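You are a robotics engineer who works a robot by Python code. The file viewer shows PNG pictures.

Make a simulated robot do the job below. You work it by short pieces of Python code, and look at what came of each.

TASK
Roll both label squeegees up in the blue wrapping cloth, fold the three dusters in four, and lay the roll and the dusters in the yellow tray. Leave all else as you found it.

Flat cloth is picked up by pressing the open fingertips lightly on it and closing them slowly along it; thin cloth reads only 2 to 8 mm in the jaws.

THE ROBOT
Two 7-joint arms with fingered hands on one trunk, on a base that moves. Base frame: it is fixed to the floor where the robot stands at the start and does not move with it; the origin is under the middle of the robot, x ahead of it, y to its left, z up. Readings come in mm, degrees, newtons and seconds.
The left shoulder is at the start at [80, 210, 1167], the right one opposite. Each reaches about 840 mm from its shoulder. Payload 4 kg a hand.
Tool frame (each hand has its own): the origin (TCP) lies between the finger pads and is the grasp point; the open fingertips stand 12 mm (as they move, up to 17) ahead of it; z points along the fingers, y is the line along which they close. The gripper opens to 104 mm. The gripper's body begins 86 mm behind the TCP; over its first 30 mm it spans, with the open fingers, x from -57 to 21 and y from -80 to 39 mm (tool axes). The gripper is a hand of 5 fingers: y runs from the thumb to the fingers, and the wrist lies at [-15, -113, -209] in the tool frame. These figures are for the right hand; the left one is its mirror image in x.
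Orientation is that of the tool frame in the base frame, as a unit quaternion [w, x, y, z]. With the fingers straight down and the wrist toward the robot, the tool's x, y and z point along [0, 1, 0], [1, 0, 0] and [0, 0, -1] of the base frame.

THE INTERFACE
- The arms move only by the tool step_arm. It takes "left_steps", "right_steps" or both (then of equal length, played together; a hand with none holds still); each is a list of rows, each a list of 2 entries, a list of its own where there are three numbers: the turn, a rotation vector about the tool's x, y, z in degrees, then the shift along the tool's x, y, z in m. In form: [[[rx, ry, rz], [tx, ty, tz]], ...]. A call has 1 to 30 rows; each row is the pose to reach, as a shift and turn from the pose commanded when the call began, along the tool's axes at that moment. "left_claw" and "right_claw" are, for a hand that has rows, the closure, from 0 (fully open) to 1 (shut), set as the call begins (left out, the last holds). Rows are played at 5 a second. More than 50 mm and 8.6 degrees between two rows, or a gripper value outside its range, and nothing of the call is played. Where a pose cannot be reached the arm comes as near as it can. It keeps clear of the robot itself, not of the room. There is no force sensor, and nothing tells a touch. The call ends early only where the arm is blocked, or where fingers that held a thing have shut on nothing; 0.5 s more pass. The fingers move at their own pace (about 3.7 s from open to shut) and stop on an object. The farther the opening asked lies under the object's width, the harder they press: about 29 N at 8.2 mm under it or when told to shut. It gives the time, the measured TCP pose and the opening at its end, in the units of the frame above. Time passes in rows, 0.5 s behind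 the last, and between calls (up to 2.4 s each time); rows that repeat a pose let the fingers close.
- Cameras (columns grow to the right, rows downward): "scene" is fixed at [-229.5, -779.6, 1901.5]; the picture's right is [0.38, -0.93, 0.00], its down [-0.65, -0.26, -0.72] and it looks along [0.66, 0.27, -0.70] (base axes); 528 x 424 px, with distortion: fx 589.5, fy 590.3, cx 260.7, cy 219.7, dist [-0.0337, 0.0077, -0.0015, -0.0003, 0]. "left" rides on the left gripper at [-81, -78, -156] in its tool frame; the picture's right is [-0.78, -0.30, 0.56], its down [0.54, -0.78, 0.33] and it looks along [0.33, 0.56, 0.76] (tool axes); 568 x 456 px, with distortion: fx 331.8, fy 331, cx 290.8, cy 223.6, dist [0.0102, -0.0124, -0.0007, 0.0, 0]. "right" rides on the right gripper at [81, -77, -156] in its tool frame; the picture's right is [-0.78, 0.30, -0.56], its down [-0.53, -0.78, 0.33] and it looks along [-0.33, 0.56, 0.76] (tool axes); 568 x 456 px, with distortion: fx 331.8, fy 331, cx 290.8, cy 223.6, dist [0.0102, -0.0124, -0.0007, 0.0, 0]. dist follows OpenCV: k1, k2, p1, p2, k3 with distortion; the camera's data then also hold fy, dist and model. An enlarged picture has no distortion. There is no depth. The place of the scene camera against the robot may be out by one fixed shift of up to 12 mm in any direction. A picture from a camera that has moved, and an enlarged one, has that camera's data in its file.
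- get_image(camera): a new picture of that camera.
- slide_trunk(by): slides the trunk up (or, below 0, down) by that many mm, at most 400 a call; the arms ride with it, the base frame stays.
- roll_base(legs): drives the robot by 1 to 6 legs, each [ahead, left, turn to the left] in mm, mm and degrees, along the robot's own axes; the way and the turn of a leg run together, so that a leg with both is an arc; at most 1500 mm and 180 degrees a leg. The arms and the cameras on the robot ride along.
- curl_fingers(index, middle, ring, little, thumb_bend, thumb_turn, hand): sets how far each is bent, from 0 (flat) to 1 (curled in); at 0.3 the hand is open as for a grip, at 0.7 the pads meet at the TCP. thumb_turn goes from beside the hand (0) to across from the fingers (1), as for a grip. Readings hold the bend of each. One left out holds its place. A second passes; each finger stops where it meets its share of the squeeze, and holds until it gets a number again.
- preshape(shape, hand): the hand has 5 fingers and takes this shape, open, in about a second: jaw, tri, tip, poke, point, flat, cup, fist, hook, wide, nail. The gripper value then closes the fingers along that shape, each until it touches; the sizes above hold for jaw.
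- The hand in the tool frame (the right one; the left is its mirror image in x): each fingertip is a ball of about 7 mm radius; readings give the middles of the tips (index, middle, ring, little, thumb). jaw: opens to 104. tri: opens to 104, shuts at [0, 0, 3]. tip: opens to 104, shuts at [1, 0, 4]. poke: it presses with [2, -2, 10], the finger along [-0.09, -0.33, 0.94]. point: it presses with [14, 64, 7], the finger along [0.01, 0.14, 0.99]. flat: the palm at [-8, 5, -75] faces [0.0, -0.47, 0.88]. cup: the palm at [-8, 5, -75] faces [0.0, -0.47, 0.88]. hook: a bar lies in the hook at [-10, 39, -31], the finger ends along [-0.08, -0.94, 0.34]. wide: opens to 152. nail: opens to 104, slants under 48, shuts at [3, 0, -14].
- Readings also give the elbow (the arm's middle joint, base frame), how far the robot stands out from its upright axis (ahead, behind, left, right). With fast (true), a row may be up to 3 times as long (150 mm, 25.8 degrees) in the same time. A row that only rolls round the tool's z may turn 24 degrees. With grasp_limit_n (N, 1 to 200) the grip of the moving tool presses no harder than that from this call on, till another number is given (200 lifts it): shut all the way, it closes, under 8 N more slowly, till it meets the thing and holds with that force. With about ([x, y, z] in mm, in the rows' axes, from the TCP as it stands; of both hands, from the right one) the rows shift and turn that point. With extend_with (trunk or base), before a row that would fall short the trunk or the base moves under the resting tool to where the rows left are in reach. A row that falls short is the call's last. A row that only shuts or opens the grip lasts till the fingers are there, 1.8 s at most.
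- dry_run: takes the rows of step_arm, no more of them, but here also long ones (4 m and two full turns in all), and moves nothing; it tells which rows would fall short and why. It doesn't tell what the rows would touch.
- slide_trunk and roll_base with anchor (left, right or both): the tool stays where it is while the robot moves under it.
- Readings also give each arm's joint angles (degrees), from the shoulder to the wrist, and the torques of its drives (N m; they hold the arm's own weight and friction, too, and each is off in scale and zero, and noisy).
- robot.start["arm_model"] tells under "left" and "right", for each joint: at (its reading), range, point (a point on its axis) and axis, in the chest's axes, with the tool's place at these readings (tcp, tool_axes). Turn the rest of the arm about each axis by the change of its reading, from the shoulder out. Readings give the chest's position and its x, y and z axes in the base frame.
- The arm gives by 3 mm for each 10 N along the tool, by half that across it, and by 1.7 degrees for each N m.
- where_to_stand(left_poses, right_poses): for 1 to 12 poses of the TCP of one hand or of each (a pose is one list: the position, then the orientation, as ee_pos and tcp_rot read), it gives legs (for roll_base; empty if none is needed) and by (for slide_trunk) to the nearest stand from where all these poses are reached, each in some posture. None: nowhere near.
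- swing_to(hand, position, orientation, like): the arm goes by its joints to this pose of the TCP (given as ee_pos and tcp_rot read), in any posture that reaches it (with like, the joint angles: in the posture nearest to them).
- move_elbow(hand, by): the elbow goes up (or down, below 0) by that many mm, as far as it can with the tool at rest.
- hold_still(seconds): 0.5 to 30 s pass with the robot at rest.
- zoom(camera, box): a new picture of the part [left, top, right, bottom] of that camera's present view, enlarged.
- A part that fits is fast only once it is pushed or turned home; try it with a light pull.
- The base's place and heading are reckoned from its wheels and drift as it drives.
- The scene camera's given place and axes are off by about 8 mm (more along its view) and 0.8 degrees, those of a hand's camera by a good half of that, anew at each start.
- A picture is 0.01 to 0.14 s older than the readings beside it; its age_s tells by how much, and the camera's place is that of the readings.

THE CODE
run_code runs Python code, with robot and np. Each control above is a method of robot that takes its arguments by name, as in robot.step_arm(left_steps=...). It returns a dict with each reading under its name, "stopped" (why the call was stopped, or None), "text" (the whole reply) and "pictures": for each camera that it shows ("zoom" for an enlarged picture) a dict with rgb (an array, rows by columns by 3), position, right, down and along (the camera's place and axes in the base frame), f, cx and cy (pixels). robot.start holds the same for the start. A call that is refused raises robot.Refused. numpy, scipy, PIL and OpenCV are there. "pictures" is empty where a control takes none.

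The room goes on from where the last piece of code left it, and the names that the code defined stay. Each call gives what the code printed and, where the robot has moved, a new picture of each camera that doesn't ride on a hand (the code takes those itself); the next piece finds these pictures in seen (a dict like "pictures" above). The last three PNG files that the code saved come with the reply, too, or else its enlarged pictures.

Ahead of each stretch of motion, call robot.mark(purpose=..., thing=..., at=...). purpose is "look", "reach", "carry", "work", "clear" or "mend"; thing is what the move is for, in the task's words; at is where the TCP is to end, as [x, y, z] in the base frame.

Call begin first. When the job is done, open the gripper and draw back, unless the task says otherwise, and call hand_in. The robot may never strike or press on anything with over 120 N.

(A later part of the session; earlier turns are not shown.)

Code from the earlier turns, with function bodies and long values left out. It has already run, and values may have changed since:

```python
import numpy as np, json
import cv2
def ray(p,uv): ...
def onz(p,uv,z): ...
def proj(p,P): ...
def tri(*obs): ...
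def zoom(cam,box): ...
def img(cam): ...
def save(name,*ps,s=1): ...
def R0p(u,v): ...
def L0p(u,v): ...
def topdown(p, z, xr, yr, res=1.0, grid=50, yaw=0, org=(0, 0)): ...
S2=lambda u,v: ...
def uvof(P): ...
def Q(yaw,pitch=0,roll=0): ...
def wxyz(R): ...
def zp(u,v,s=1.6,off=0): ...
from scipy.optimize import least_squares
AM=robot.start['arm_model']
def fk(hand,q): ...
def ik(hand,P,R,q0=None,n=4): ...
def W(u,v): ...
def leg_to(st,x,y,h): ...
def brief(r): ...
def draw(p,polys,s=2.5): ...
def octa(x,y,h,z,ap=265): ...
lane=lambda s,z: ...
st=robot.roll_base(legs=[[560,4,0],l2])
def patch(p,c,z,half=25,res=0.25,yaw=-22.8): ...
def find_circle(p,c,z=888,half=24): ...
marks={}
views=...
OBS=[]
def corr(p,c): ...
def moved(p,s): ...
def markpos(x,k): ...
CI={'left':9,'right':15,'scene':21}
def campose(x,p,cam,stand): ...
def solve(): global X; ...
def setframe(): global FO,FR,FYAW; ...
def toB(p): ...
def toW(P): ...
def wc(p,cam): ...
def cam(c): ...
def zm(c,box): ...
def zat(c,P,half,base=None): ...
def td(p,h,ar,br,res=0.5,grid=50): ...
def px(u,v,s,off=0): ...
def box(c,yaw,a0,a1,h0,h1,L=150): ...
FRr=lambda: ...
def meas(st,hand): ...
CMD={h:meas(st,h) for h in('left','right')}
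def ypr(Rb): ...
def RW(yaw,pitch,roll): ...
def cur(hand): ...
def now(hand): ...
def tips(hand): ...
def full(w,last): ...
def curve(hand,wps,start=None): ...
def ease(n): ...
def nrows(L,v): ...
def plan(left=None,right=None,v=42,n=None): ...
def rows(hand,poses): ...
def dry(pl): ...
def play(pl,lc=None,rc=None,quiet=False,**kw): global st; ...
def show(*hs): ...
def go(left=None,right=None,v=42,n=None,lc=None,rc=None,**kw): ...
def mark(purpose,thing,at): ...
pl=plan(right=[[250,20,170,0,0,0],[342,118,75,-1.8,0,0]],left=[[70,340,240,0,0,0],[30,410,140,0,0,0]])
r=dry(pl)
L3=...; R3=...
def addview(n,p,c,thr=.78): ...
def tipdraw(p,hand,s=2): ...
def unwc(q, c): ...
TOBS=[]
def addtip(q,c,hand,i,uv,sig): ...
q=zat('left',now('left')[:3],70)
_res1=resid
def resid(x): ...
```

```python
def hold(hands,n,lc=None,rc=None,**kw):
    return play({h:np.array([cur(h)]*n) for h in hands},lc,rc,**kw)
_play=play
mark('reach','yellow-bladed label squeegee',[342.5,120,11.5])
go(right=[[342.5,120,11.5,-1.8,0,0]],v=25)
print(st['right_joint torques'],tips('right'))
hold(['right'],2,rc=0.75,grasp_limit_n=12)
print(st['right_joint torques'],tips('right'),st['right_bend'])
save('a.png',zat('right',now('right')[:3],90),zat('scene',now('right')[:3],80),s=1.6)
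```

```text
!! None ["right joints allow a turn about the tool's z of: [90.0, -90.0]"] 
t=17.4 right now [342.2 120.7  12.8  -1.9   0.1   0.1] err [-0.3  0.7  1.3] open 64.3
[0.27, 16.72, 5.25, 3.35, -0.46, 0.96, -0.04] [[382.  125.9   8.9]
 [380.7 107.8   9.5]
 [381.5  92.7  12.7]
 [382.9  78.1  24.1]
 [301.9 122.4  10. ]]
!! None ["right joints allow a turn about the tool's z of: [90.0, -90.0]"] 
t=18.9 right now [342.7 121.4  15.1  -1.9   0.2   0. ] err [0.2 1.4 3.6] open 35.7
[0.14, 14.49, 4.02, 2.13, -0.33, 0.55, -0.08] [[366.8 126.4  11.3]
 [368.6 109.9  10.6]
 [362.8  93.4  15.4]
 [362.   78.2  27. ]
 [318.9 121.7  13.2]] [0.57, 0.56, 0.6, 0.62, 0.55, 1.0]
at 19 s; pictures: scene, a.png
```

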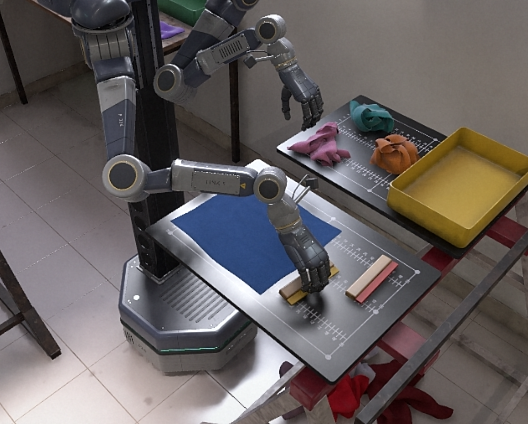

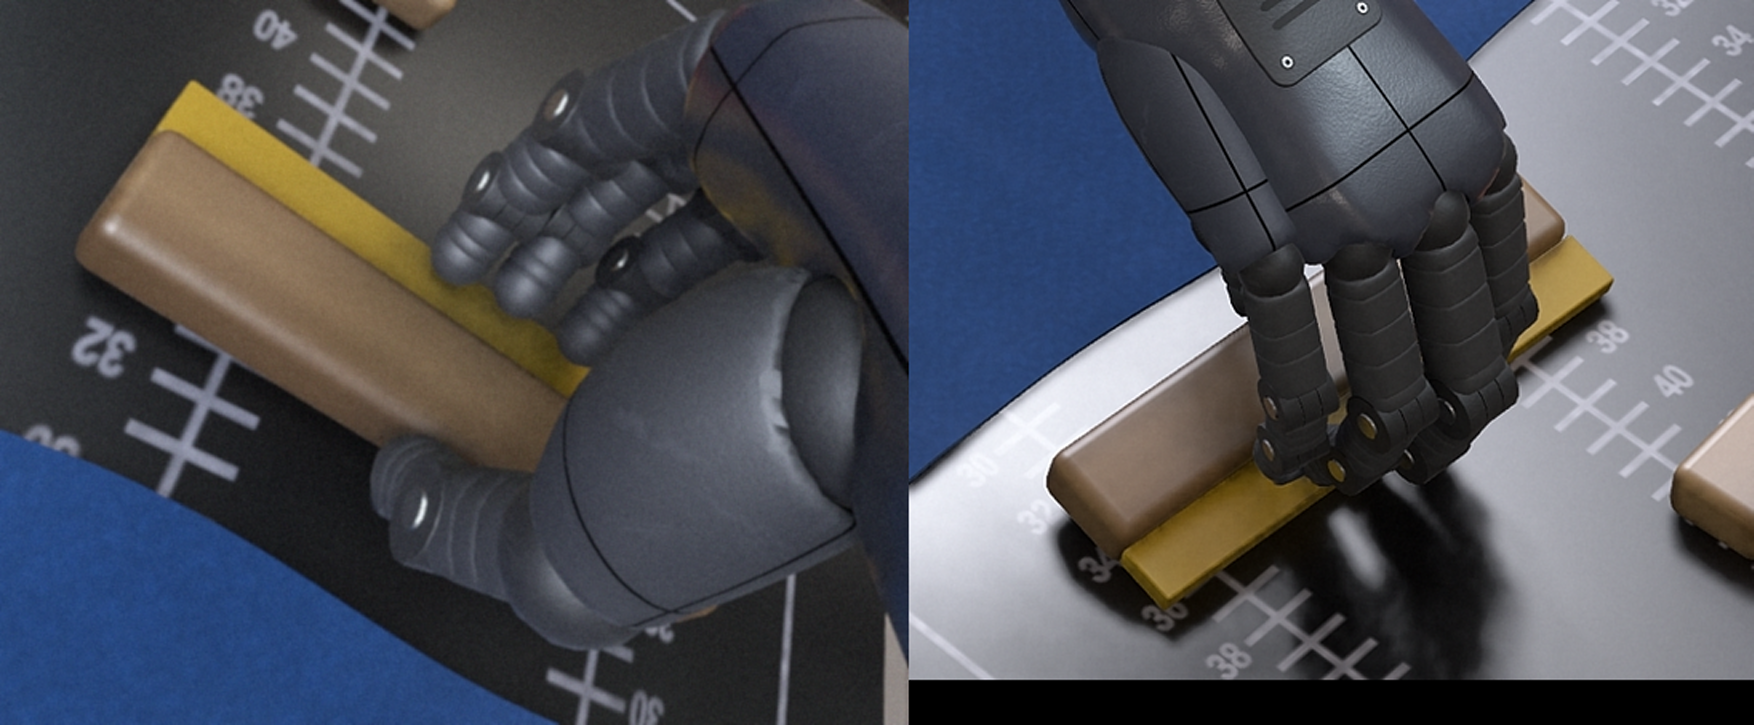

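```python
def play(pl,lc=None,rc=None,quiet=False,**kw):
    global st
    n=len(next(iter(pl.values())))
    for i in range(0,n,30):
        a={h+'_steps':rows(h,p[i:i+30]) for h,p in pl.items()}
        if i==0:
            if lc is not None: a['left_claw']=float(lc)
            if rc is not None: a['right_claw']=float(rc)
        st=robot.step_arm(**a,**kw)
        extra=[l for l in st['text'].split('\n') if l and not l.startswith(('left_','right_','time_s','trunk travel','robot x','stands out','chest','left joints allow','right joints allow'))]
        bad=False
        for h,p in pl.items():
            w=p[i:i+30][-1];CMD[h]=(toB(w[:3]),FRr()*RW(*w[3:6]))
            if np.linalg.norm(CMD[h][0]-meas(st,h)[0])>9: bad=True
        if st['stopped'] or extra or bad: print('!!',st['stopped'],extra,'off' if bad else '')
        if st['stopped'] or bad:
            show()
            for h in pl: CMD[h]=meas(st,h)
            raise RuntimeError('move fell short')
    if not quiet: show(*pl.keys())
    return st
mark('mend','yellow-bladed label squeegee',[342.5,120,9])
c=cur('right');e=np.array([342.5,120,9,-1.8,0,4])
play({'right':np.array([c,c,c,(c+e)/2,e])},rc=0.5)
print(st['right_joint torques'],tips('right'))
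save('a.png',zat('right',now('right')[:3],90),zat('scene',now('right')[:3],80),s=1.6)
```

```text
t=21.0 right now [342.4 121.3  10.9  -1.9   0.    3.9] err [-0.1  1.3  1.9] open 51.8
[0.12, 15.31, 5.14, 3.12, -0.36, 1.33, -0.12] [[376.4 126.3   6.8]
 [375.  109.5   5.9]
 [375.   91.9   9.1]
 [376.1  76.   20.4]
 [308.3 122.6   8. ]]
at 21 s; pictures: scene, a.png
```

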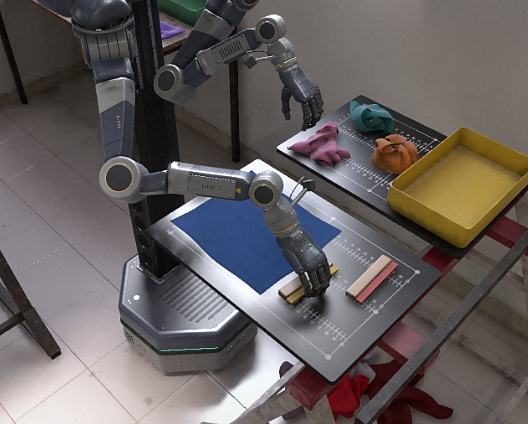

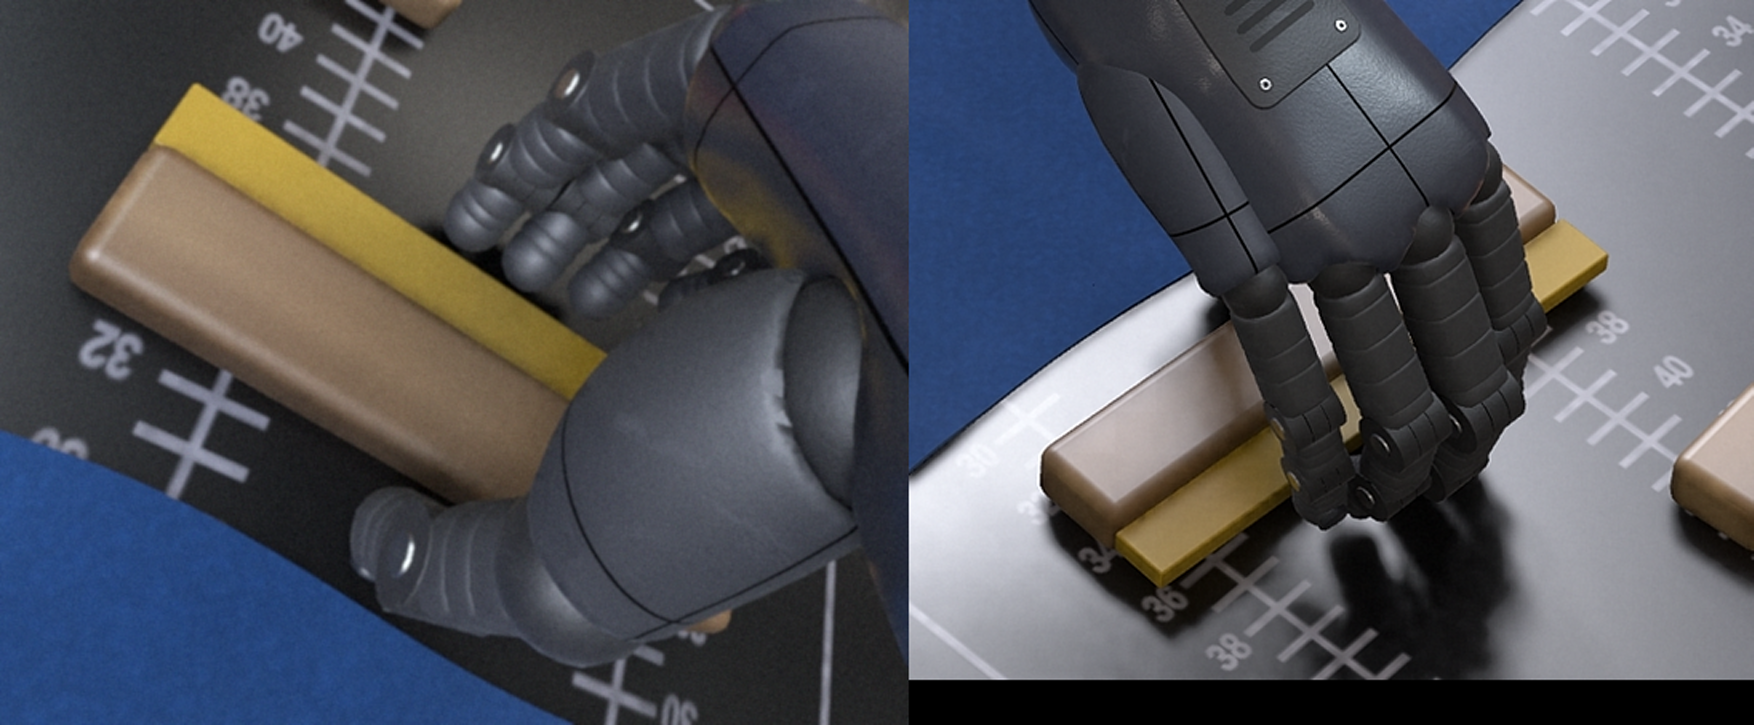

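```python
hold(['right'],1,rc=0.72,grasp_limit_n=5)
print(st['right_joint torques'],tips('right'),st['right_bend'])
save('a.png',zat('right',now('right')[:3],90),zat('scene',now('right')[:3],80),s=1.6)
```

```text
t=21.9 right now [342.2 120.8  10.7  -1.9   0.    3.8] err [-0.3  0.8  1.7] open 42.6
[0.05, 15.93, 5.12, 3.31, -0.44, 1.19, -0.03] [[370.1 126.3   6.6]
 [369.8 108.8   5.5]
 [367.8  92.    8.5]
 [366.3  76.3  20.1]
 [313.8 122.4   8. ]] [0.54, 0.54, 0.55, 0.57, 0.54, 1.0]
at 22 s; pictures: scene, a.png
```

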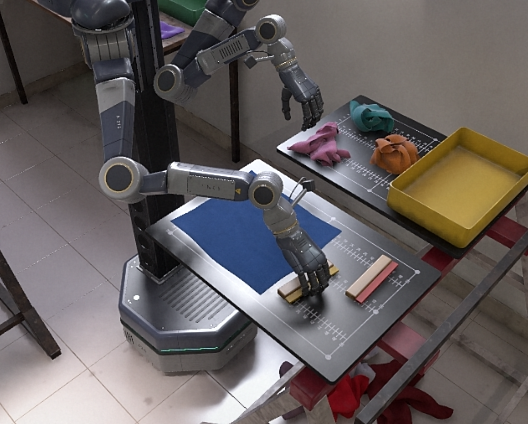

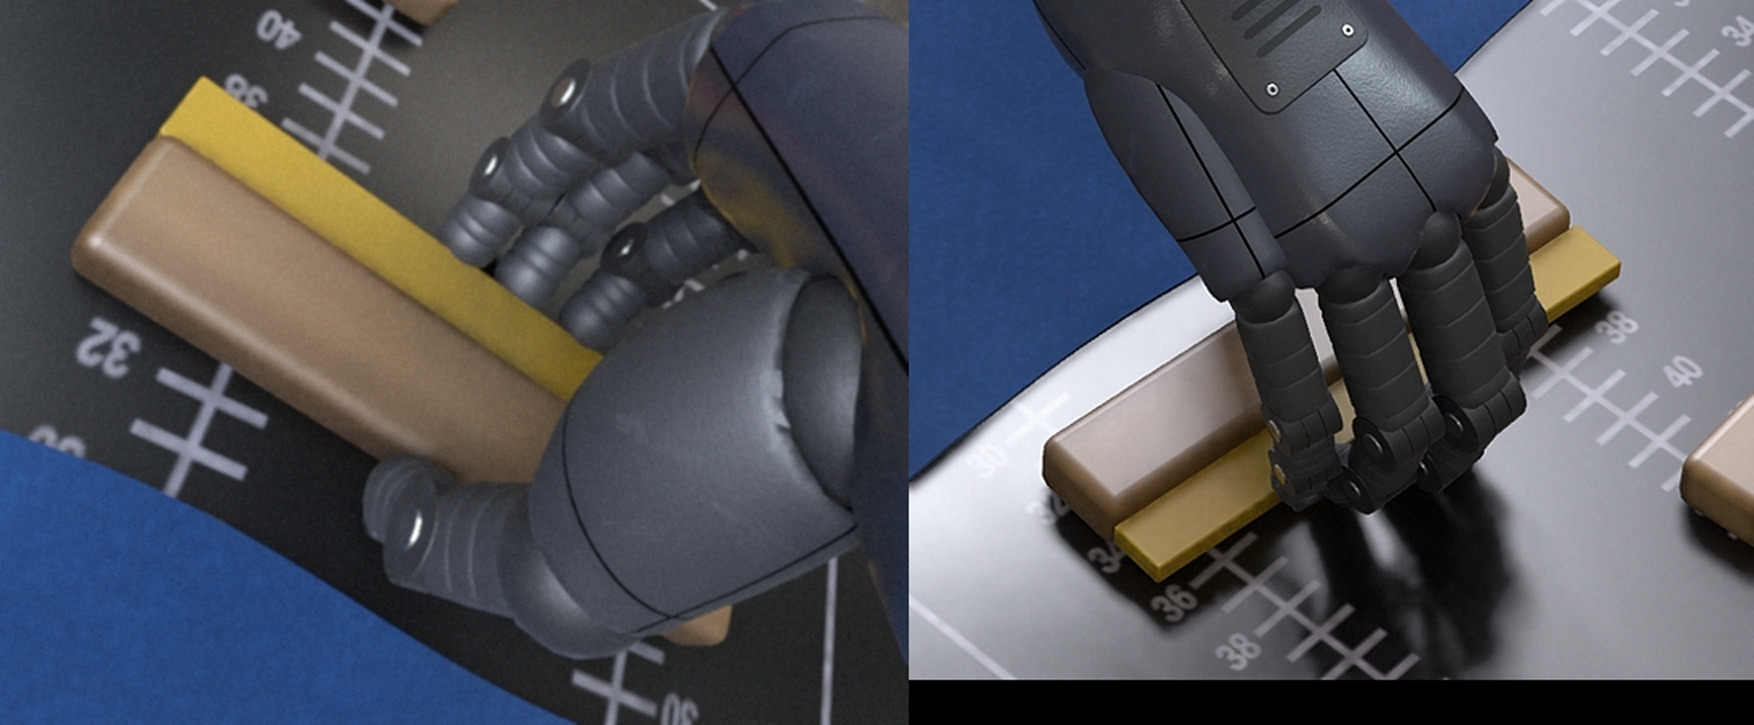

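```python
q=zat('scene',now('right')[:3],80)
A=onz(q,px(1620,262,1.6,909),10);B=onz(q,px(1159,570,1.6,909),10)
yw=-np.degrees(np.arctan2(A[0]-B[0],A[1]-B[1]));cen=(A+B)/2-[21,0,0];print(A,B,yw,cen)
off=cur('right')[:2]-cen[:2];tyaw=-1.8+(-1.2-yw)
tgt=[85+off[0],163+off[1],12,tyaw,0,4];print(tgt)
pl=plan(right=[[340,120,30],[300,128,48],[130,158,45],[tgt[0]+2,tgt[1],28,tyaw,0,4],tgt],v=32)
if 'short' not in dry(pl)['text']:
    mark('carry','yellow-bladed label squeegee',tgt)
    play(pl);print(st['right_joint torques'])
    save('a.png',zat('right',now('right')[:3],120),zat('scene',now('right')[:3],130),s=1.6)
```

```text
[372.7 189.9  10. ] [356.6  41.2  10. ] -6.182510676993848 [343.6 115.6  10. ]
[np.float64(83.87860414374683), np.float64(167.4449800489457), 12, np.float64(3.1825106769938483), 0, 4]
every row is in reach
right fingertips at the last pose, as now bent (base frame): [[754.0, -376.0, 892.0], [738.0, -371.0, 891.0], [723.0, -363.0, 894.0], [708.0, -358.0, 905.0], [766.0, -321.0, 892.0]]
t=24.9 right now [ 83.8 168.3  12.7   3.    0.1   4.1] err [-0.   0.8  0.7] open 41.9
[0.1, 4.98, 3.88, 4.09, -0.62, 1.01, -0.11]
at 25 s; pictures: scene, a.png
```

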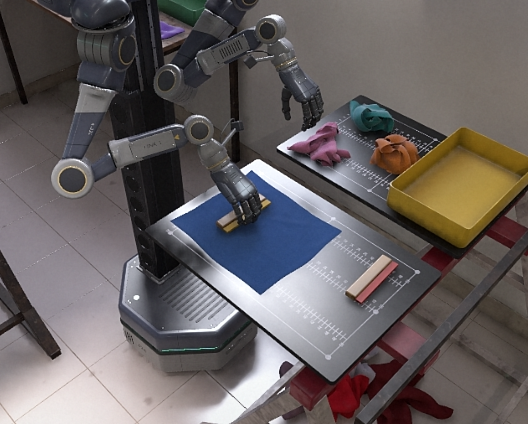

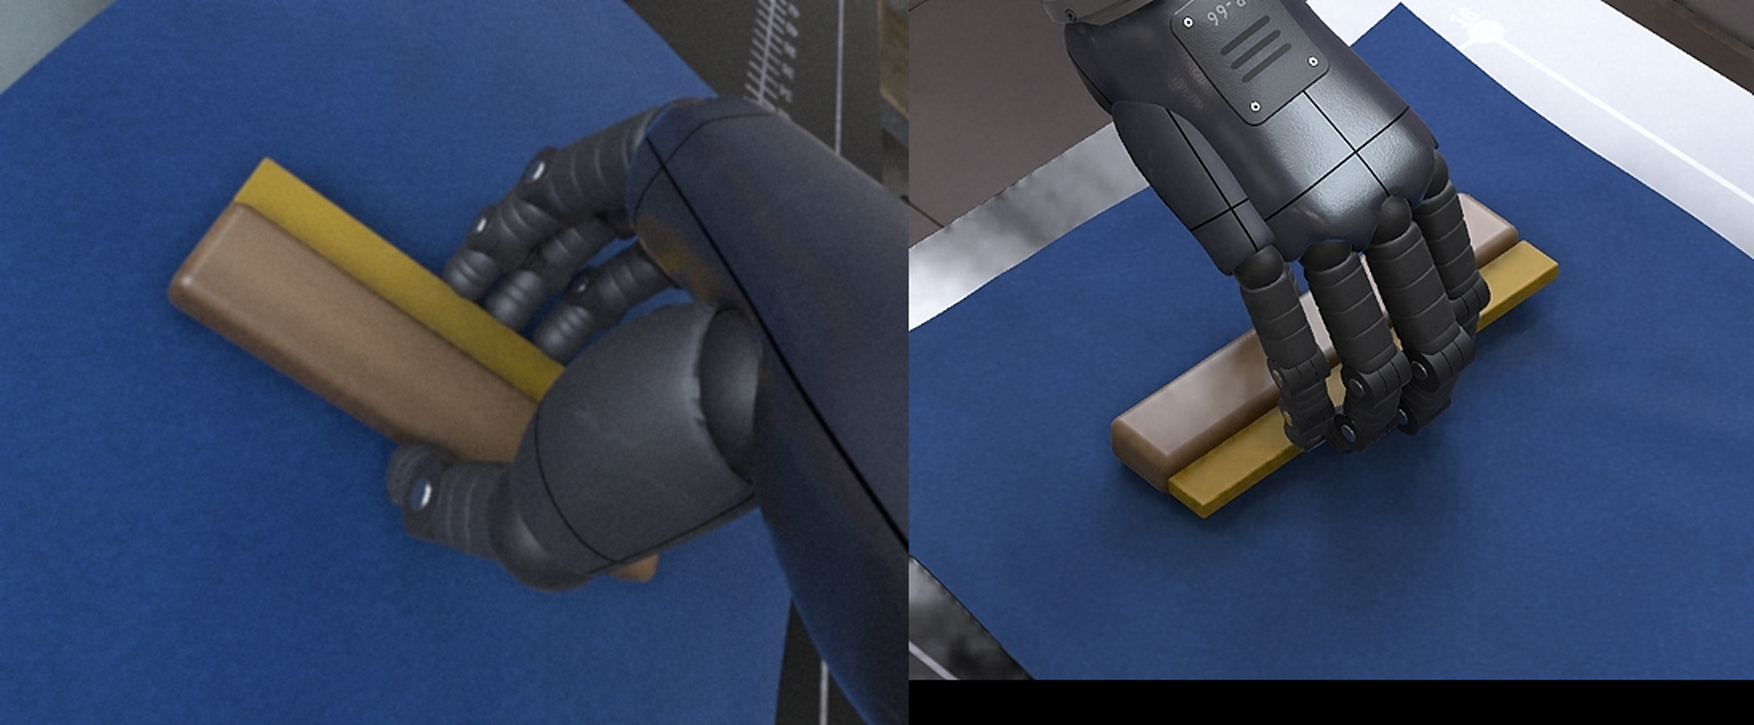

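```python
mark('clear','yellow-bladed label squeegee',[84,167,40])
c=cur('right')
tgt=[442.5,226,9,6.5,0,4]
pl=plan(right=[[84,167.5,34],[130,174,58],[400,220,55,6.5,0,4],[441,226,32],tgt],v=40)
r=dry(pl)
if 'short' not in r['text']:
    pl['right']=np.vstack([c,c,pl['right']])
    mark('reach','red-bladed label squeegee',tgt)
    play(pl,rc=0.44);print(st['right_joint torques'],tips('right'))
    save('a.png',zat('right',now('right')[:3],100),zat('scene',now('right')[:3],100),s=1.6)
```

```text
every row is in reach
right fingertips at the last pose, as now bent (base frame): [[678.0, -731.0, 890.0], [661.0, -726.0, 889.0], [645.0, -720.0, 891.0], [630.0, -716.0, 902.0], [686.0, -675.0, 890.0]]
t=29.4 right now [442.8 227.8  11.    6.5   0.1   3.9] err [0.3 1.8 2. ] open 55.8
[0.54, 20.17, 1.35, 2.91, -0.21, 1.25, -0.02] [[478.4 237.6   7.8]
 [479.2 221.5   5.5]
 [482.7 204.7   9.3]
 [486.  188.6  20.4]
 [406.5 224.1   8.7]]
at 29 s; pictures: scene, a.png
```

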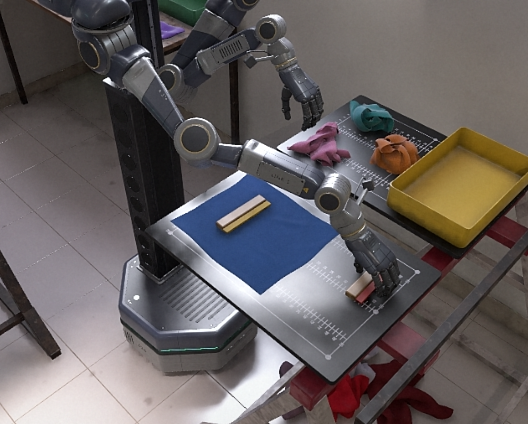

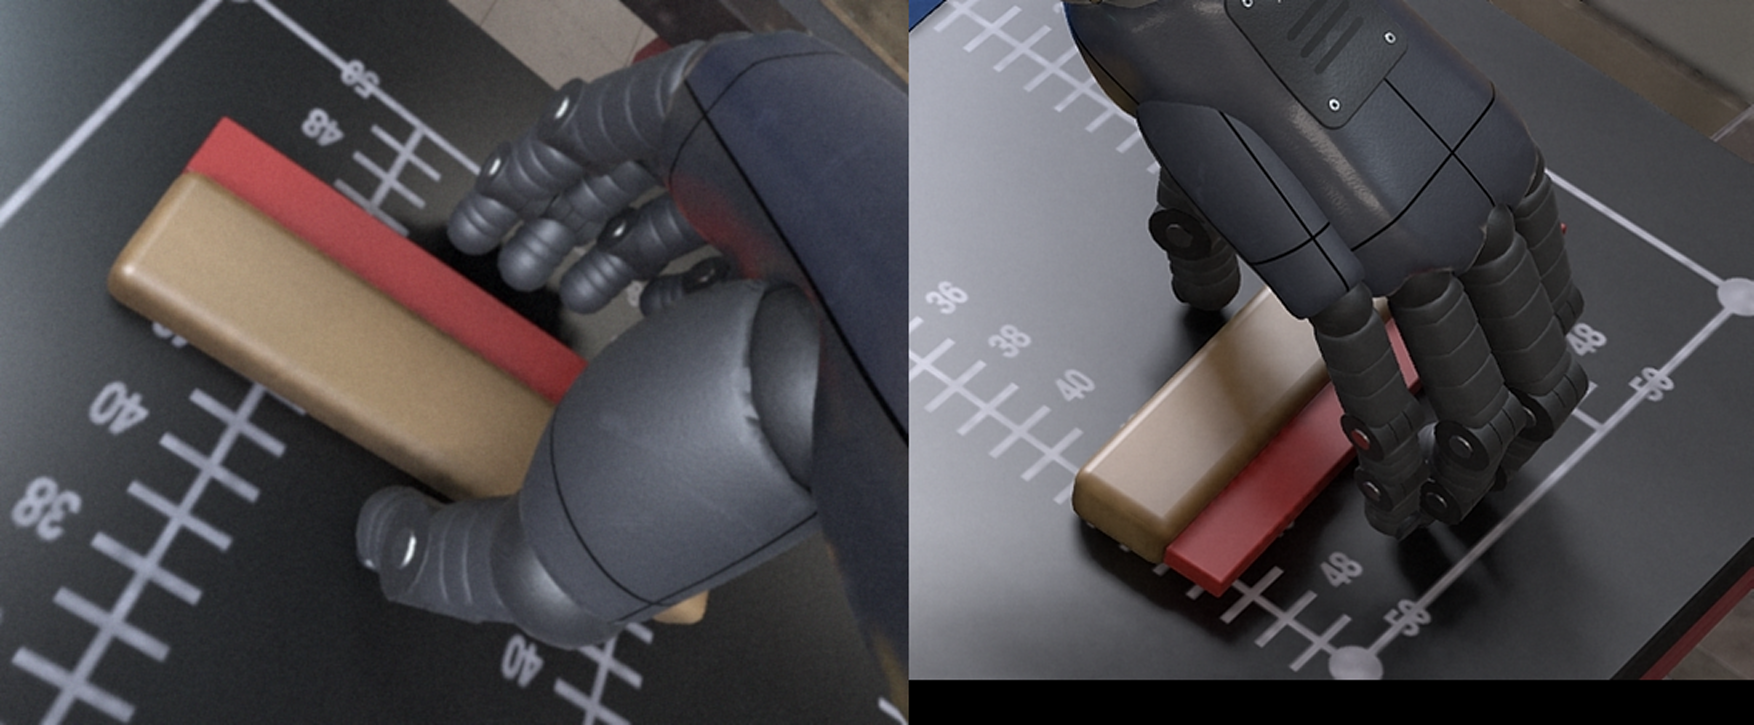

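```python
hold(['right'],1,rc=0.72,grasp_limit_n=5)
print(st['right_joint torques'],tips('right'))
qs=zat('scene',[85,163,10],110);qr=zat('scene',[442,226,10],110);qh=zat('right',now('right')[:3],100)
save('a.png',qs,qr,s=1.8);save('b.png',qh,s=1.6)
```

```text
t=30.5 right now [443.  227.4  10.7   6.5   0.1   3.9] err [0.5 1.4 1.7] open 41.3
[0.11, 20.43, 1.47, 2.65, -0.12, 0.84, -0.05] [[471.3 236.1   6.1]
 [471.7 220.    6.4]
 [471.8 202.8   8.2]
 [472.5 186.6  19.9]
 [415.2 224.4   7.7]]
at 31 s; pictures: scene, a.png, b.png
```

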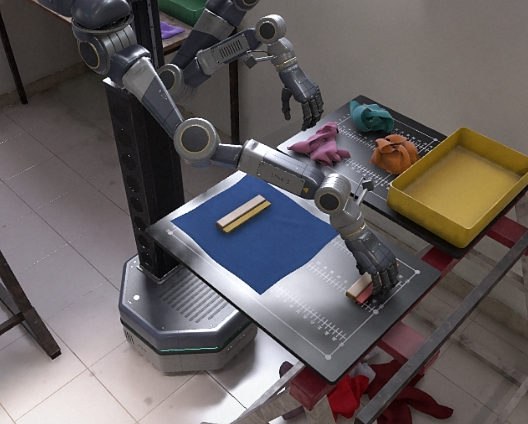

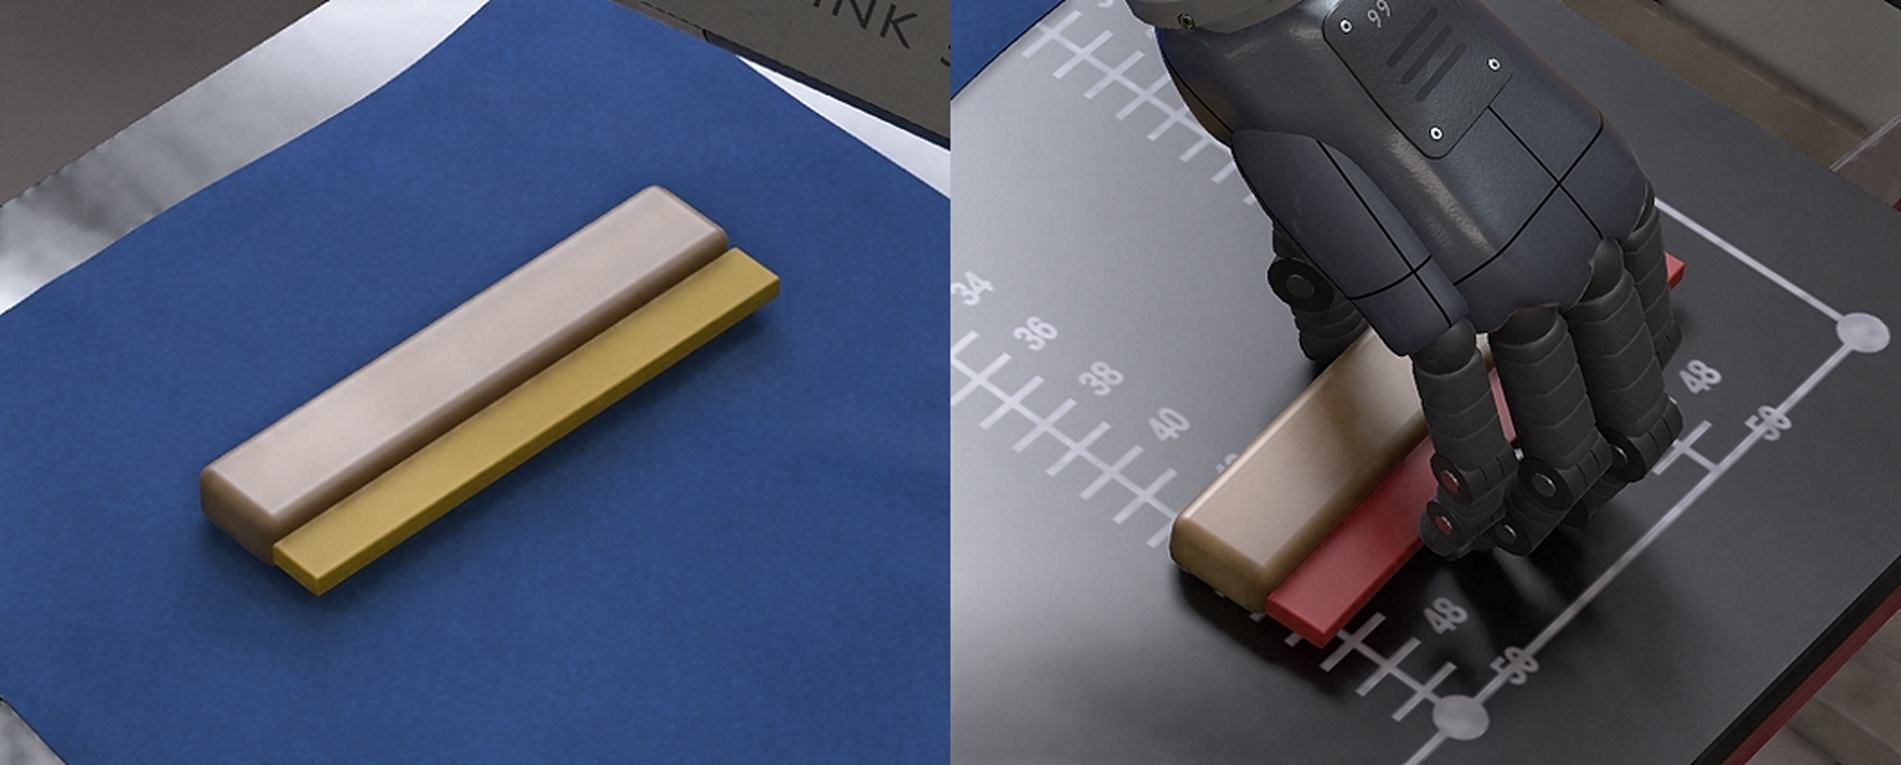

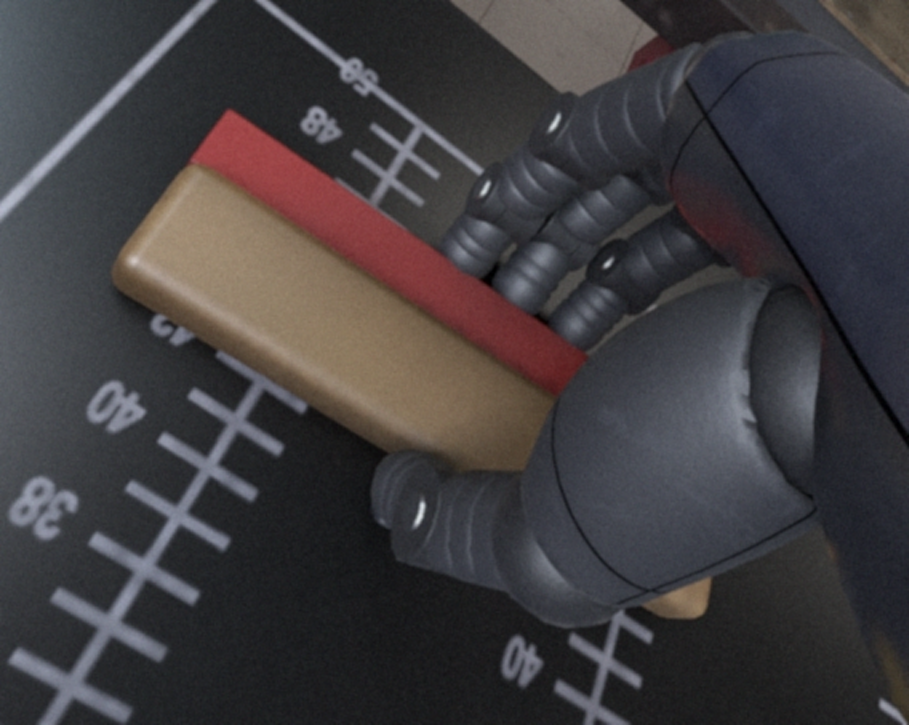

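```python
def sq(A,B):
    yw=-np.degrees(np.arctan2(A[0]-B[0],A[1]-B[1]));return (A+B)/2-[21,0,0],yw
cy,yy=sq(onz(qs,px(779,278,1.8),12),onz(qs,px(319,581,1.8),12))
cr,yr=sq(onz(qr,px(1684,264,1.8,950.4),10),onz(qr,px(1324,633,1.8,950.4),10))
print(cy,yy,cr,yr,tri((qr,px(1684,264,1.8,950.4)),(qh,px(229,110,1.6))))
off=now('right')[:2]-cr[:2];tyaw=6.5+(yy-yr)
tgt=[cy[0]+off[0]-0.5,cy[1]+off[1]-0.8,26.5,tyaw,0,4];print(tgt)
pl=plan(right=[[440,226,30],[400,218,56],[135,172,60,tyaw,0,4],[tgt[0]+2,tgt[1],44],tgt],v=34)
if 'short' not in dry(pl)['text']:
    mark('carry','red-bladed label squeegee',tgt)
    play(pl);print(st['right_joint torques'])
    save('a.png',zat('right',now('right')[:3],120),zat('scene',now('right')[:3],110),s=1.6)
```

```text
[ 87.6 165.2  12. ] -1.3711001504450673 [443.9 224.8  10. ] 2.5292168326025437 (array([461.6, 299.4,  10. ]), [0.0, 0.0])
[np.float64(86.25823694045658), np.float64(166.94977926332146), 26.5, np.float64(2.599683016952389), 0, 4]
every row is in reach
right fingertips at the last pose, as now bent (base frame): [[753.0, -378.0, 906.0], [737.0, -372.0, 906.0], [721.0, -365.0, 907.0], [706.0, -359.0, 919.0], [765.0, -323.0, 907.0]]
t=34.0 right now [ 85.9 167.5  27.2   2.4   0.2   4.1] err [-0.4  0.5  0.7] open 40.6
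[0.68, 4.8, 3.1, 4.2, -0.71, 1.15, -0.01]
at 34 s; pictures: scene, a.png
```

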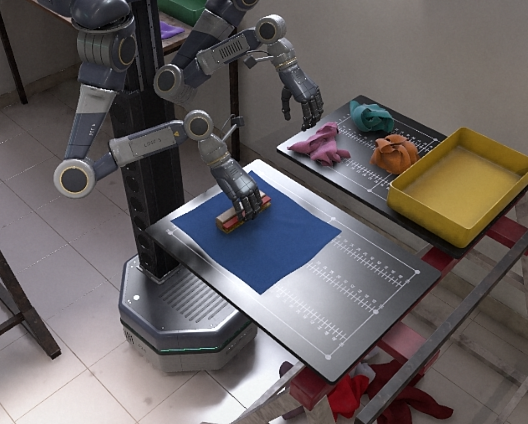

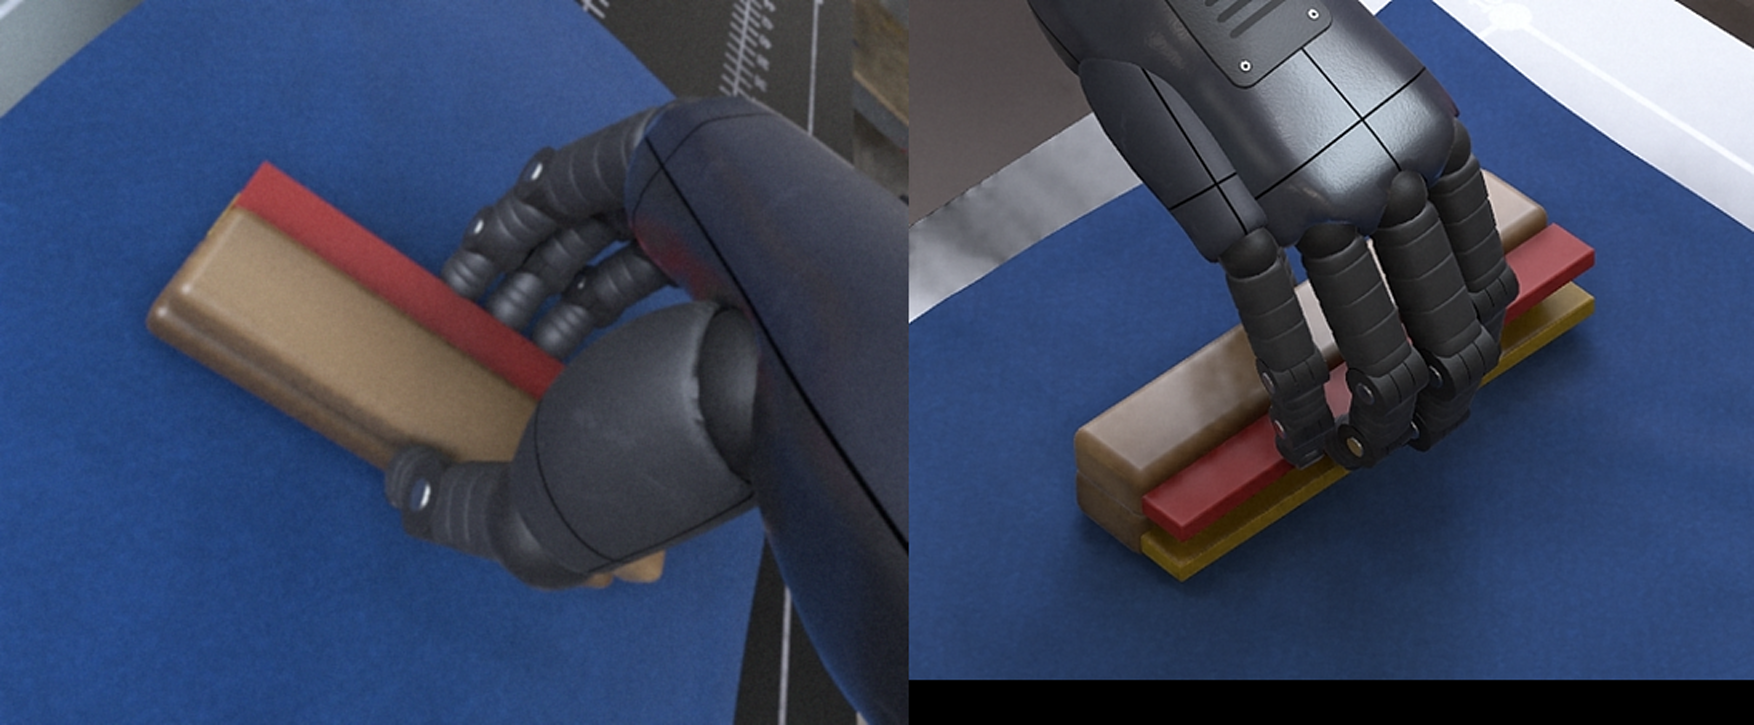

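```python
save('a.png',td(zat('scene',[20,165,0],190),1,(-70,130),(-20,340),.35,20))
RP=np.array([-5,62,9.5,12,0,2]);LP=np.array([0,268,10.5,-12,0,-2])
pl=plan(right=[[85,167,52],[50,120,66],[0,66,40,12,0,2],RP],left=[[22,380,125],[10,320,85],[1,272,40,-12,0,-2],LP],v=30)
print(len(pl['left']));dry(pl)
pl2=plan(right=[RP,[10,62,40,12,-10,2],[60,62,60,12,-35,2],[95,62,45,12,-50,2]],left=[LP,[10,268,40,-12,-10,-2],[60,268,60,-12,-35,-2],[95,268,45,-12,-50,-2]],n=30)
dry(pl2)
```

```text
10
left hand would fall short: row 4, 5, 6, 7, 8, 9, 10 (row 4: the arm would meet the robot's body; short by 19.0 mm and 0.0 degrees; another posture of the arm reaches the last pose; with extend_with the robot looks for a place from which the rows are in reach)
right hand would fall short: row 9, 10 (row 9: joint 1, 3 at its end (1 is at the shoulder); short by 9.0 mm and 0.0 degrees; another posture of the arm reaches the last pose; with extend_with the robot looks for a place from which the rows are in reach)
left fingertips at the last pose, as now bent (base frame): [[860.0, -328.0, 890.0], [874.0, -337.0, 889.0], [887.0, -347.0, 892.0], [898.0, -357.0, 904.0], [898.0, -280.0, 890.0]]
right fingertips at the last pose, as now bent (base frame): [[694.0, -254.0, 889.0], [677.0, -251.0, 888.0], [661.0, -247.0, 892.0], [645.0, -243.0, 903.0], [697.0, -198.0, 890.0]]
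left hand would fall short: row 12, 13, 14, 15, 16, 17, 18, 19, 20, 21, 22, 23, 24, 25, 26, 27, 28, 29, 30 (row 12: the arm would meet the robot's body; short by 8.0 mm and 1.0 degrees; another posture of the arm reaches the last pose; with extend_with the robot looks for a place from which the rows are in reach)
right hand would fall short: row 10 (row 10: joint 3 at its end (1 is at the shoulder); short by 15.0 mm and 1.0 degrees; another posture of the arm reaches the last pose; with extend_with the robot looks for a place from which the rows are in reach)
left fingertips at the last pose, as now bent (base frame): [[832.0, -404.0, 903.0], [846.0, -414.0, 902.0], [857.0, -426.0, 903.0], [864.0, -443.0, 909.0], [859.0, -376.0, 950.0]]
right fingertips at the last pose, as now bent (base frame): [[659.0, -334.0, 905.0], [643.0, -331.0, 905.0], [626.0, -331.0, 908.0], [609.0, -336.0, 916.0], [658.0, -298.0, 948.0]]
at 34 s; pictures: scene, a.png
```

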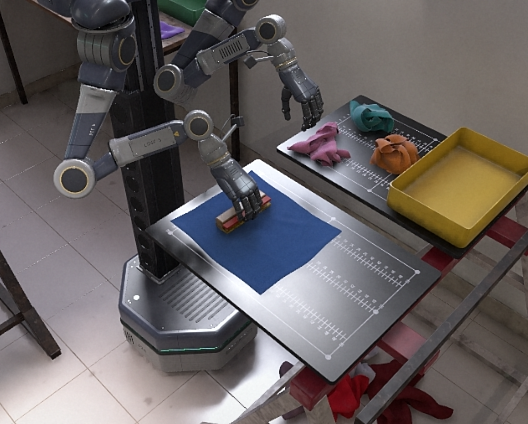

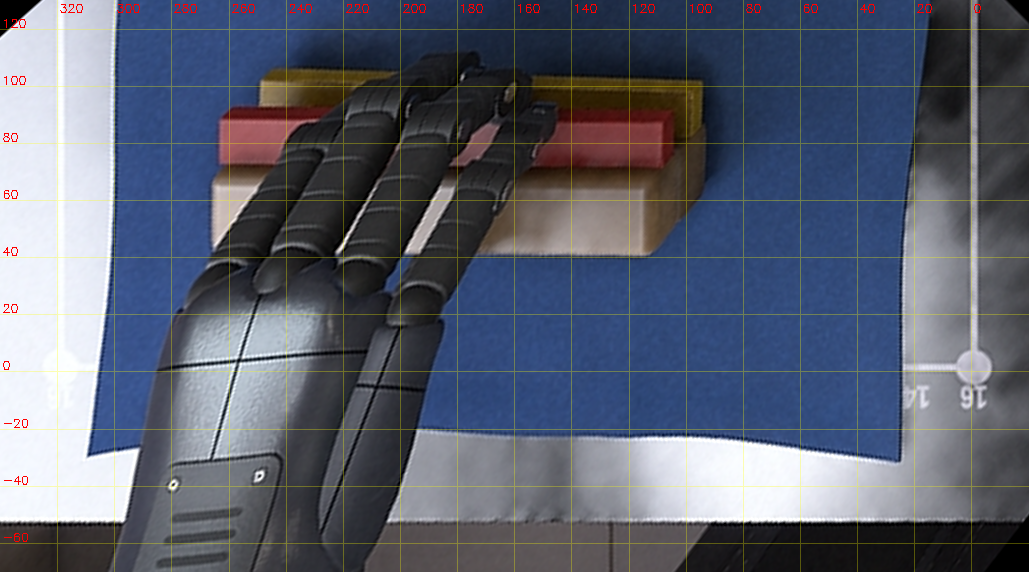

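```python
for h in('left','right'): print(h,st[h+'_joint angles'],toW(st[h+'_elbow']))
print(toW(st['chest position']),st['robot x, y, heading'])
def chestT(dx=0,dy=0,dz=0):
    Rc=np.array(st['chest axes']).T;return np.array(st['chest position'])+FR@np.array([dx,dy,dz]),Rc
def ikw(hand,w,q0=None,d=(0,0,0)):
    c,Rc=chestT(*d);q,e=ik(hand,Rc.T@(toB(w[:3])-c),Rc.T@(FRr()*RW(*w[3:6])).as_matrix(),q0)
    el=toW(c+Rc@fk(hand,q)[2][3]);return q,e,el
for d in((0,0,0),(0,0,120),(-90,-50,0),(-90,-50,80)):
    print(d)
    for h,w in(('left',LP),('right',RP),('left',[95,268,45,-12,-50,-2]),('right',[95,62,45,12,-50,2]),('left',[290,268,10,-12,0,0]),('right',[290,62,10,12,0,0])):
        q,e,el=ikw(h,np.array(w,float),d=d);print('  ',h,np.round(q),round(e),np.round(el))
```

```text
left [-98.4, 42.2, 98.4, 141.2, -28.5, -90.5, -32.9] [-268.7  258.5  183.2]
right [72.4, 32.9, -119.1, 120.8, -0.8, -78.7, 59.8] [-160.2 -125.6  157.2]
[-296.6  244.8  403.6] [972.2, -18.8, -108.4]
(0, 0, 0)
   left [-38. -14. -13. 120. -22. -74.  35.] 0 [-303.  516.  117.]
   right [ 57. -42. -19. 131.  19. -70. -57.] 0 [-338.  212.  194.]
   left [-63.  76.  99.  67. -84. -89. -22.] 0 [-99. 201. 335.]
   right [  46.   74. -102.   85.   84.  -87.   33.] 0 [  -5. -167.  326.]
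   left [-47.  39.  40.  67. -20. -61.  -6.] 0 [-112.  331.  161.]
   right [ 40.  32. -51.  81.  23. -64.   3.] 0 [-97. -58. 142.]
(0, 0, 120)
   left [-45. -17.  -6.  99. -26. -52.  46.] 0 [-310.  534.  242.]
   right [ 45. -38. -10. 108.  29. -49. -62.] 0 [-356.  172.  298.]
   left [-57.  53.  82.  51. -57. -86. -12.] 0 [-105.  258.  342.]
   right [ 44.  50. -93.  70.  59. -86.  22.] 0 [ -45. -124.  332.]
   left [-27.  33.   7.  46. -10. -42.  10.] 0 [-100.  401.  260.]
   right [ 27.  23. -33.  62.  18. -45.  -9.] 0 [-116.   -9.  242.]
(-90, -50, 0)
   left [-48.  -4.  19. 113.  -6. -72.  15.] 0 [-356.  436.  106.]
   right [ 58. -25. -46. 120.   0. -70. -28.] 0 [-390.   97.  138.]
   left [-41.  69.  77.  43. -69. -96. -17.] 0 [-111.  228.  293.]
   right [ 26.  71. -89.  58.  81. -92.  24.] 0 [ -41. -135.  308.]
   left [-30.  54.  42.  42. -24. -52. -15.] 0 [-118.  296.  215.]
   right [ 24.  51. -57.  55.  33. -53.  13.] 0 [ -90. -104.  208.]
(-90, -50, 80)
   left [-54.  -9.  22. 100.  -7. -56.  20.] 0 [-369.  457.  190.]
   right [ 46. -24. -33. 107.   6. -54. -29.] 0 [-406.   78.  217.]
   left [-34.  62.  73.  30. -62. -87. -11.] 0 [-106.  260.  339.]
   right [ 22.  61. -84.  48.  70. -87.  18.] 0 [ -55. -109.  335.]
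   left [-20.  52.  22.  24. -14. -37.  -7.] 0 [-110.  339.  283.]
   right [ 16.  45. -43.  41.  27. -42.   5.] 0 [-102.  -64.  261.]
at 34 s; pictures: none, as the robot has not moved
```

```python
def ikfix(hand,w,j,val,seed,d=(0,0,0)):
    c,Rc=chestT(*d);P=Rc.T@(toB(w[:3])-c);R=Rc.T@(FRr()*RW(*w[3:6])).as_matrix()
    lo,hi=np.array(AM[hand]['range']).T
    f=lambda q:(lambda p,r,_:np.r_[p-P,cv2.Rodrigues(r@R.T)[0].ravel()*300,(q[j]-val)*.2])(*fk(hand,q))
    r=least_squares(f,np.clip(seed,lo+1,hi-1),bounds=(lo,hi));return r.x,np.linalg.norm(r.fun[:6]),toW(c+Rc@fk(hand,r.x)[2][3])
HL=np.array([10,300,150,-12,0,-2.])
for w in(HL,LP,np.array([95,268,45,-12,-50,-2.]),np.array([290,268,10,-12,0,0.])):
  for j3 in(-10,-40,-70,-100):
    q,e,el=ikfix('left',w,2,j3,np.array([0,10,j3,110,0,-60,30.]),d=(0,0,100));print(np.round(q),round(e),np.round(el))
  print()
def pose7(w): return [float(x) for x in toB(w[:3])]+wxyz(FRr()*RW(*w[3:6]))
print(robot.where_to_stand(left_poses=[pose7(LP),pose7([95,268,45,-12,-50,-2]),pose7([290,268,10,-12,0,0])],right_poses=[pose7(RP),pose7([95,62,45,12,-50,2]),pose7([290,62,10,12,0,0])])['text'])
```

```text
[-33. -13. -10. 127. -16. -80.  25.] 0 [-306.  507.  216.]
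[  4. -18. -40. 127. -20. -77.  14.] 0 [-338.  461.  222.]
[ 46. -45. -60. 127. -25. -64. -19.] 0 [-388.  305.  300.]
[ 46. -45. -60. 127. -25. -64. -19.] 1 [-388.  306.  299.]

[-39. -17. -10. 103. -25. -55.  42.] 0 [-317.  528.  223.]
[ 10. -26. -40. 103. -26. -46.  19.] 0 [-378.  441.  242.]
[ 37. -41. -46. 103. -22. -37.  -9.] 0 [-398.  339.  285.]
[  37.   41. -134.  103.   -9.  -70.   94.] 0 [-84. 606. 285.]

[ -23.   36.  -10.   54.   11. -102.   16.] 0 [-80. 412. 248.]
[ -9.  40. -40.  54.  31. -98.  25.] 0 [-51. 458. 263.]
[  1.  49. -70.  54.  55. -90.  33.] 0 [-10. 497. 303.]
[   2.   64. -100.   54.   84.  -76.   38.] 0 [ 36. 509. 375.]

[-19.  32. -10.  51.  -4. -46.  16.] 0 [-93. 427. 239.]
[ -5.  36. -40.  51.   6. -46.  27.] 0 [-68. 470. 251.]
[  4.  45. -70.  51.  18. -44.  42.] 0 [-30. 508. 285.]
[   6.   58. -100.   51.   33.  -38.   61.] 0 [ 18. 523. 348.]

legs: []
by: 0.0
at 34 s; pictures: scene
```

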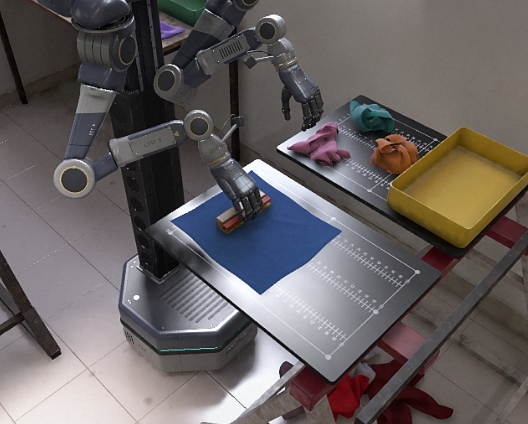

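```python
def sync(*hs):
    for h in hs or('left','right'): CMD[h]=meas(st,h)
def trunk(by,**kw):
    global st
    st=robot.slide_trunk(by=by,**kw)
    if st['stopped']: print('!!',st['stopped'])
    sync()
mark('clear','red-bladed label squeegee',[86,167,127])
hold(['right'],1,rc=0.46,quiet=True)
trunk(100);show()
HR=[-5,62,50,12,0,2]
pl=plan(right=[[25,90,100],HR]);r=dry(pl)
if 'short' not in r['text']:
    mark('reach','blue wrapping cloth',HR)
    play(pl,rc=0.71);print(st['right_joint angles'],toW(st['right_elbow']))
```

```text
t=37.1 left now [ 32.6 411.5 239.3  -0.6   0.1   0.2] err [0. 0. 0.] open 46.6
t=37.1 right now [ 86.4 167.5 126.7   2.4   0.3   4. ] err [0. 0. 0.] open 56.0
right hand would fall short: row 4, 5 (row 4: joint 3 at its end (1 is at the shoulder); short by 31.0 mm and 4.0 degrees; another posture of the arm reaches the last pose; with extend_with the robot looks for a place from which the rows are in reach)
right fingertips at the last pose, as now bent (base frame): [[692.0, -261.0, 930.0], [675.0, -258.0, 929.0], [659.0, -256.0, 932.0], [643.0, -256.0, 944.0], [698.0, -190.0, 930.0]]
at 37 s; pictures: scene
```

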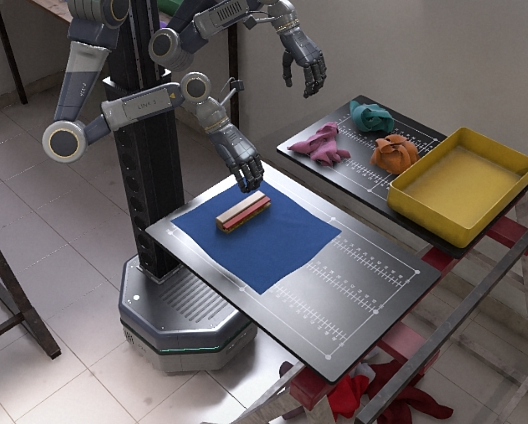

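```python
def swing(hand,w,like):
    global st
    p=pose7(w);st=robot.swing_to(hand=hand,position=p[:3],orientation=p[3:],like=[float(x) for x in like])
    CMD[hand]=(toB(w[:3]),FRr()*RW(*w[3:6]))
    if st['stopped']: print('!!',st['stopped'])
    show(hand);print(st[hand+'_joint angles'],toW(st[hand+'_elbow']))
HR=np.array([0,55,100,12,0,2.]);HL=np.array([5,285,100,-12,0,-2.])
for j3 in (10,-10,-30):
  for w in (HR,RP,np.array([95,62,45,12,-50,2.]),np.array([290,62,10,12,0,0.])):
    q,e,el=ikfix('right',w,2,j3,np.array([20,0,j3,110,0,-60,-20.]));print(np.round(q),round(e),np.round(el))
qR=ikfix('right',HR,2,-10,np.array([20,0,-10,110,0,-60,-20.]))[0];qL=ikfix('left',HL,2,-10,np.array([-30,-10,-10,110,0,-60,20.]))[0]
print(qR,qL)
```

```text
[  2. -37.  10. 129.  21. -58. -22.] 0 [-404.   41.  277.]
[ -7. -38.  10. 112.  19. -38. -17.] 0 [-405.    7.  281.]
[  -6.   22.   10.   73.   -5. -108.  -13.] 0 [-112.   61.  219.]
[ -1.  21.  10.  66.  10. -52. -22.] 0 [-117.   52.  217.]
[ 41. -37. -10. 129.  21. -66. -46.] 0 [-365.  160.  277.]
[ 45. -39. -10. 112.  27. -52. -59.] 0 [-360.  173.  281.]
[   8.   22.  -10.   73.    4. -108.   -7.] 0 [-111.   31.  219.]
[ 13.  21. -10.  66.  13. -51. -16.] 0 [-118.   24.  217.]
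[ 94. -52. -30. 129.  14. -79. -86.] 0 [-212.  290.  333.]
[ 107.  -53.  -23.  112.   19.  -71. -107.] 0 [-155.  289.  339.]
[  22.   24.  -30.   73.   14. -107.   -1.] 0 [-107.   -1.  224.]
[ 26.  23. -30.  66.  17. -49.  -9.] 0 [-117.   -5.  221.]
[ 41.  -37.3 -10.  129.1  21.4 -66.4 -46.4] [-36.  -16.5 -10.  119.3 -19.8 -69.9  31.2]
at 37 s; pictures: none, as the robot has not moved
```

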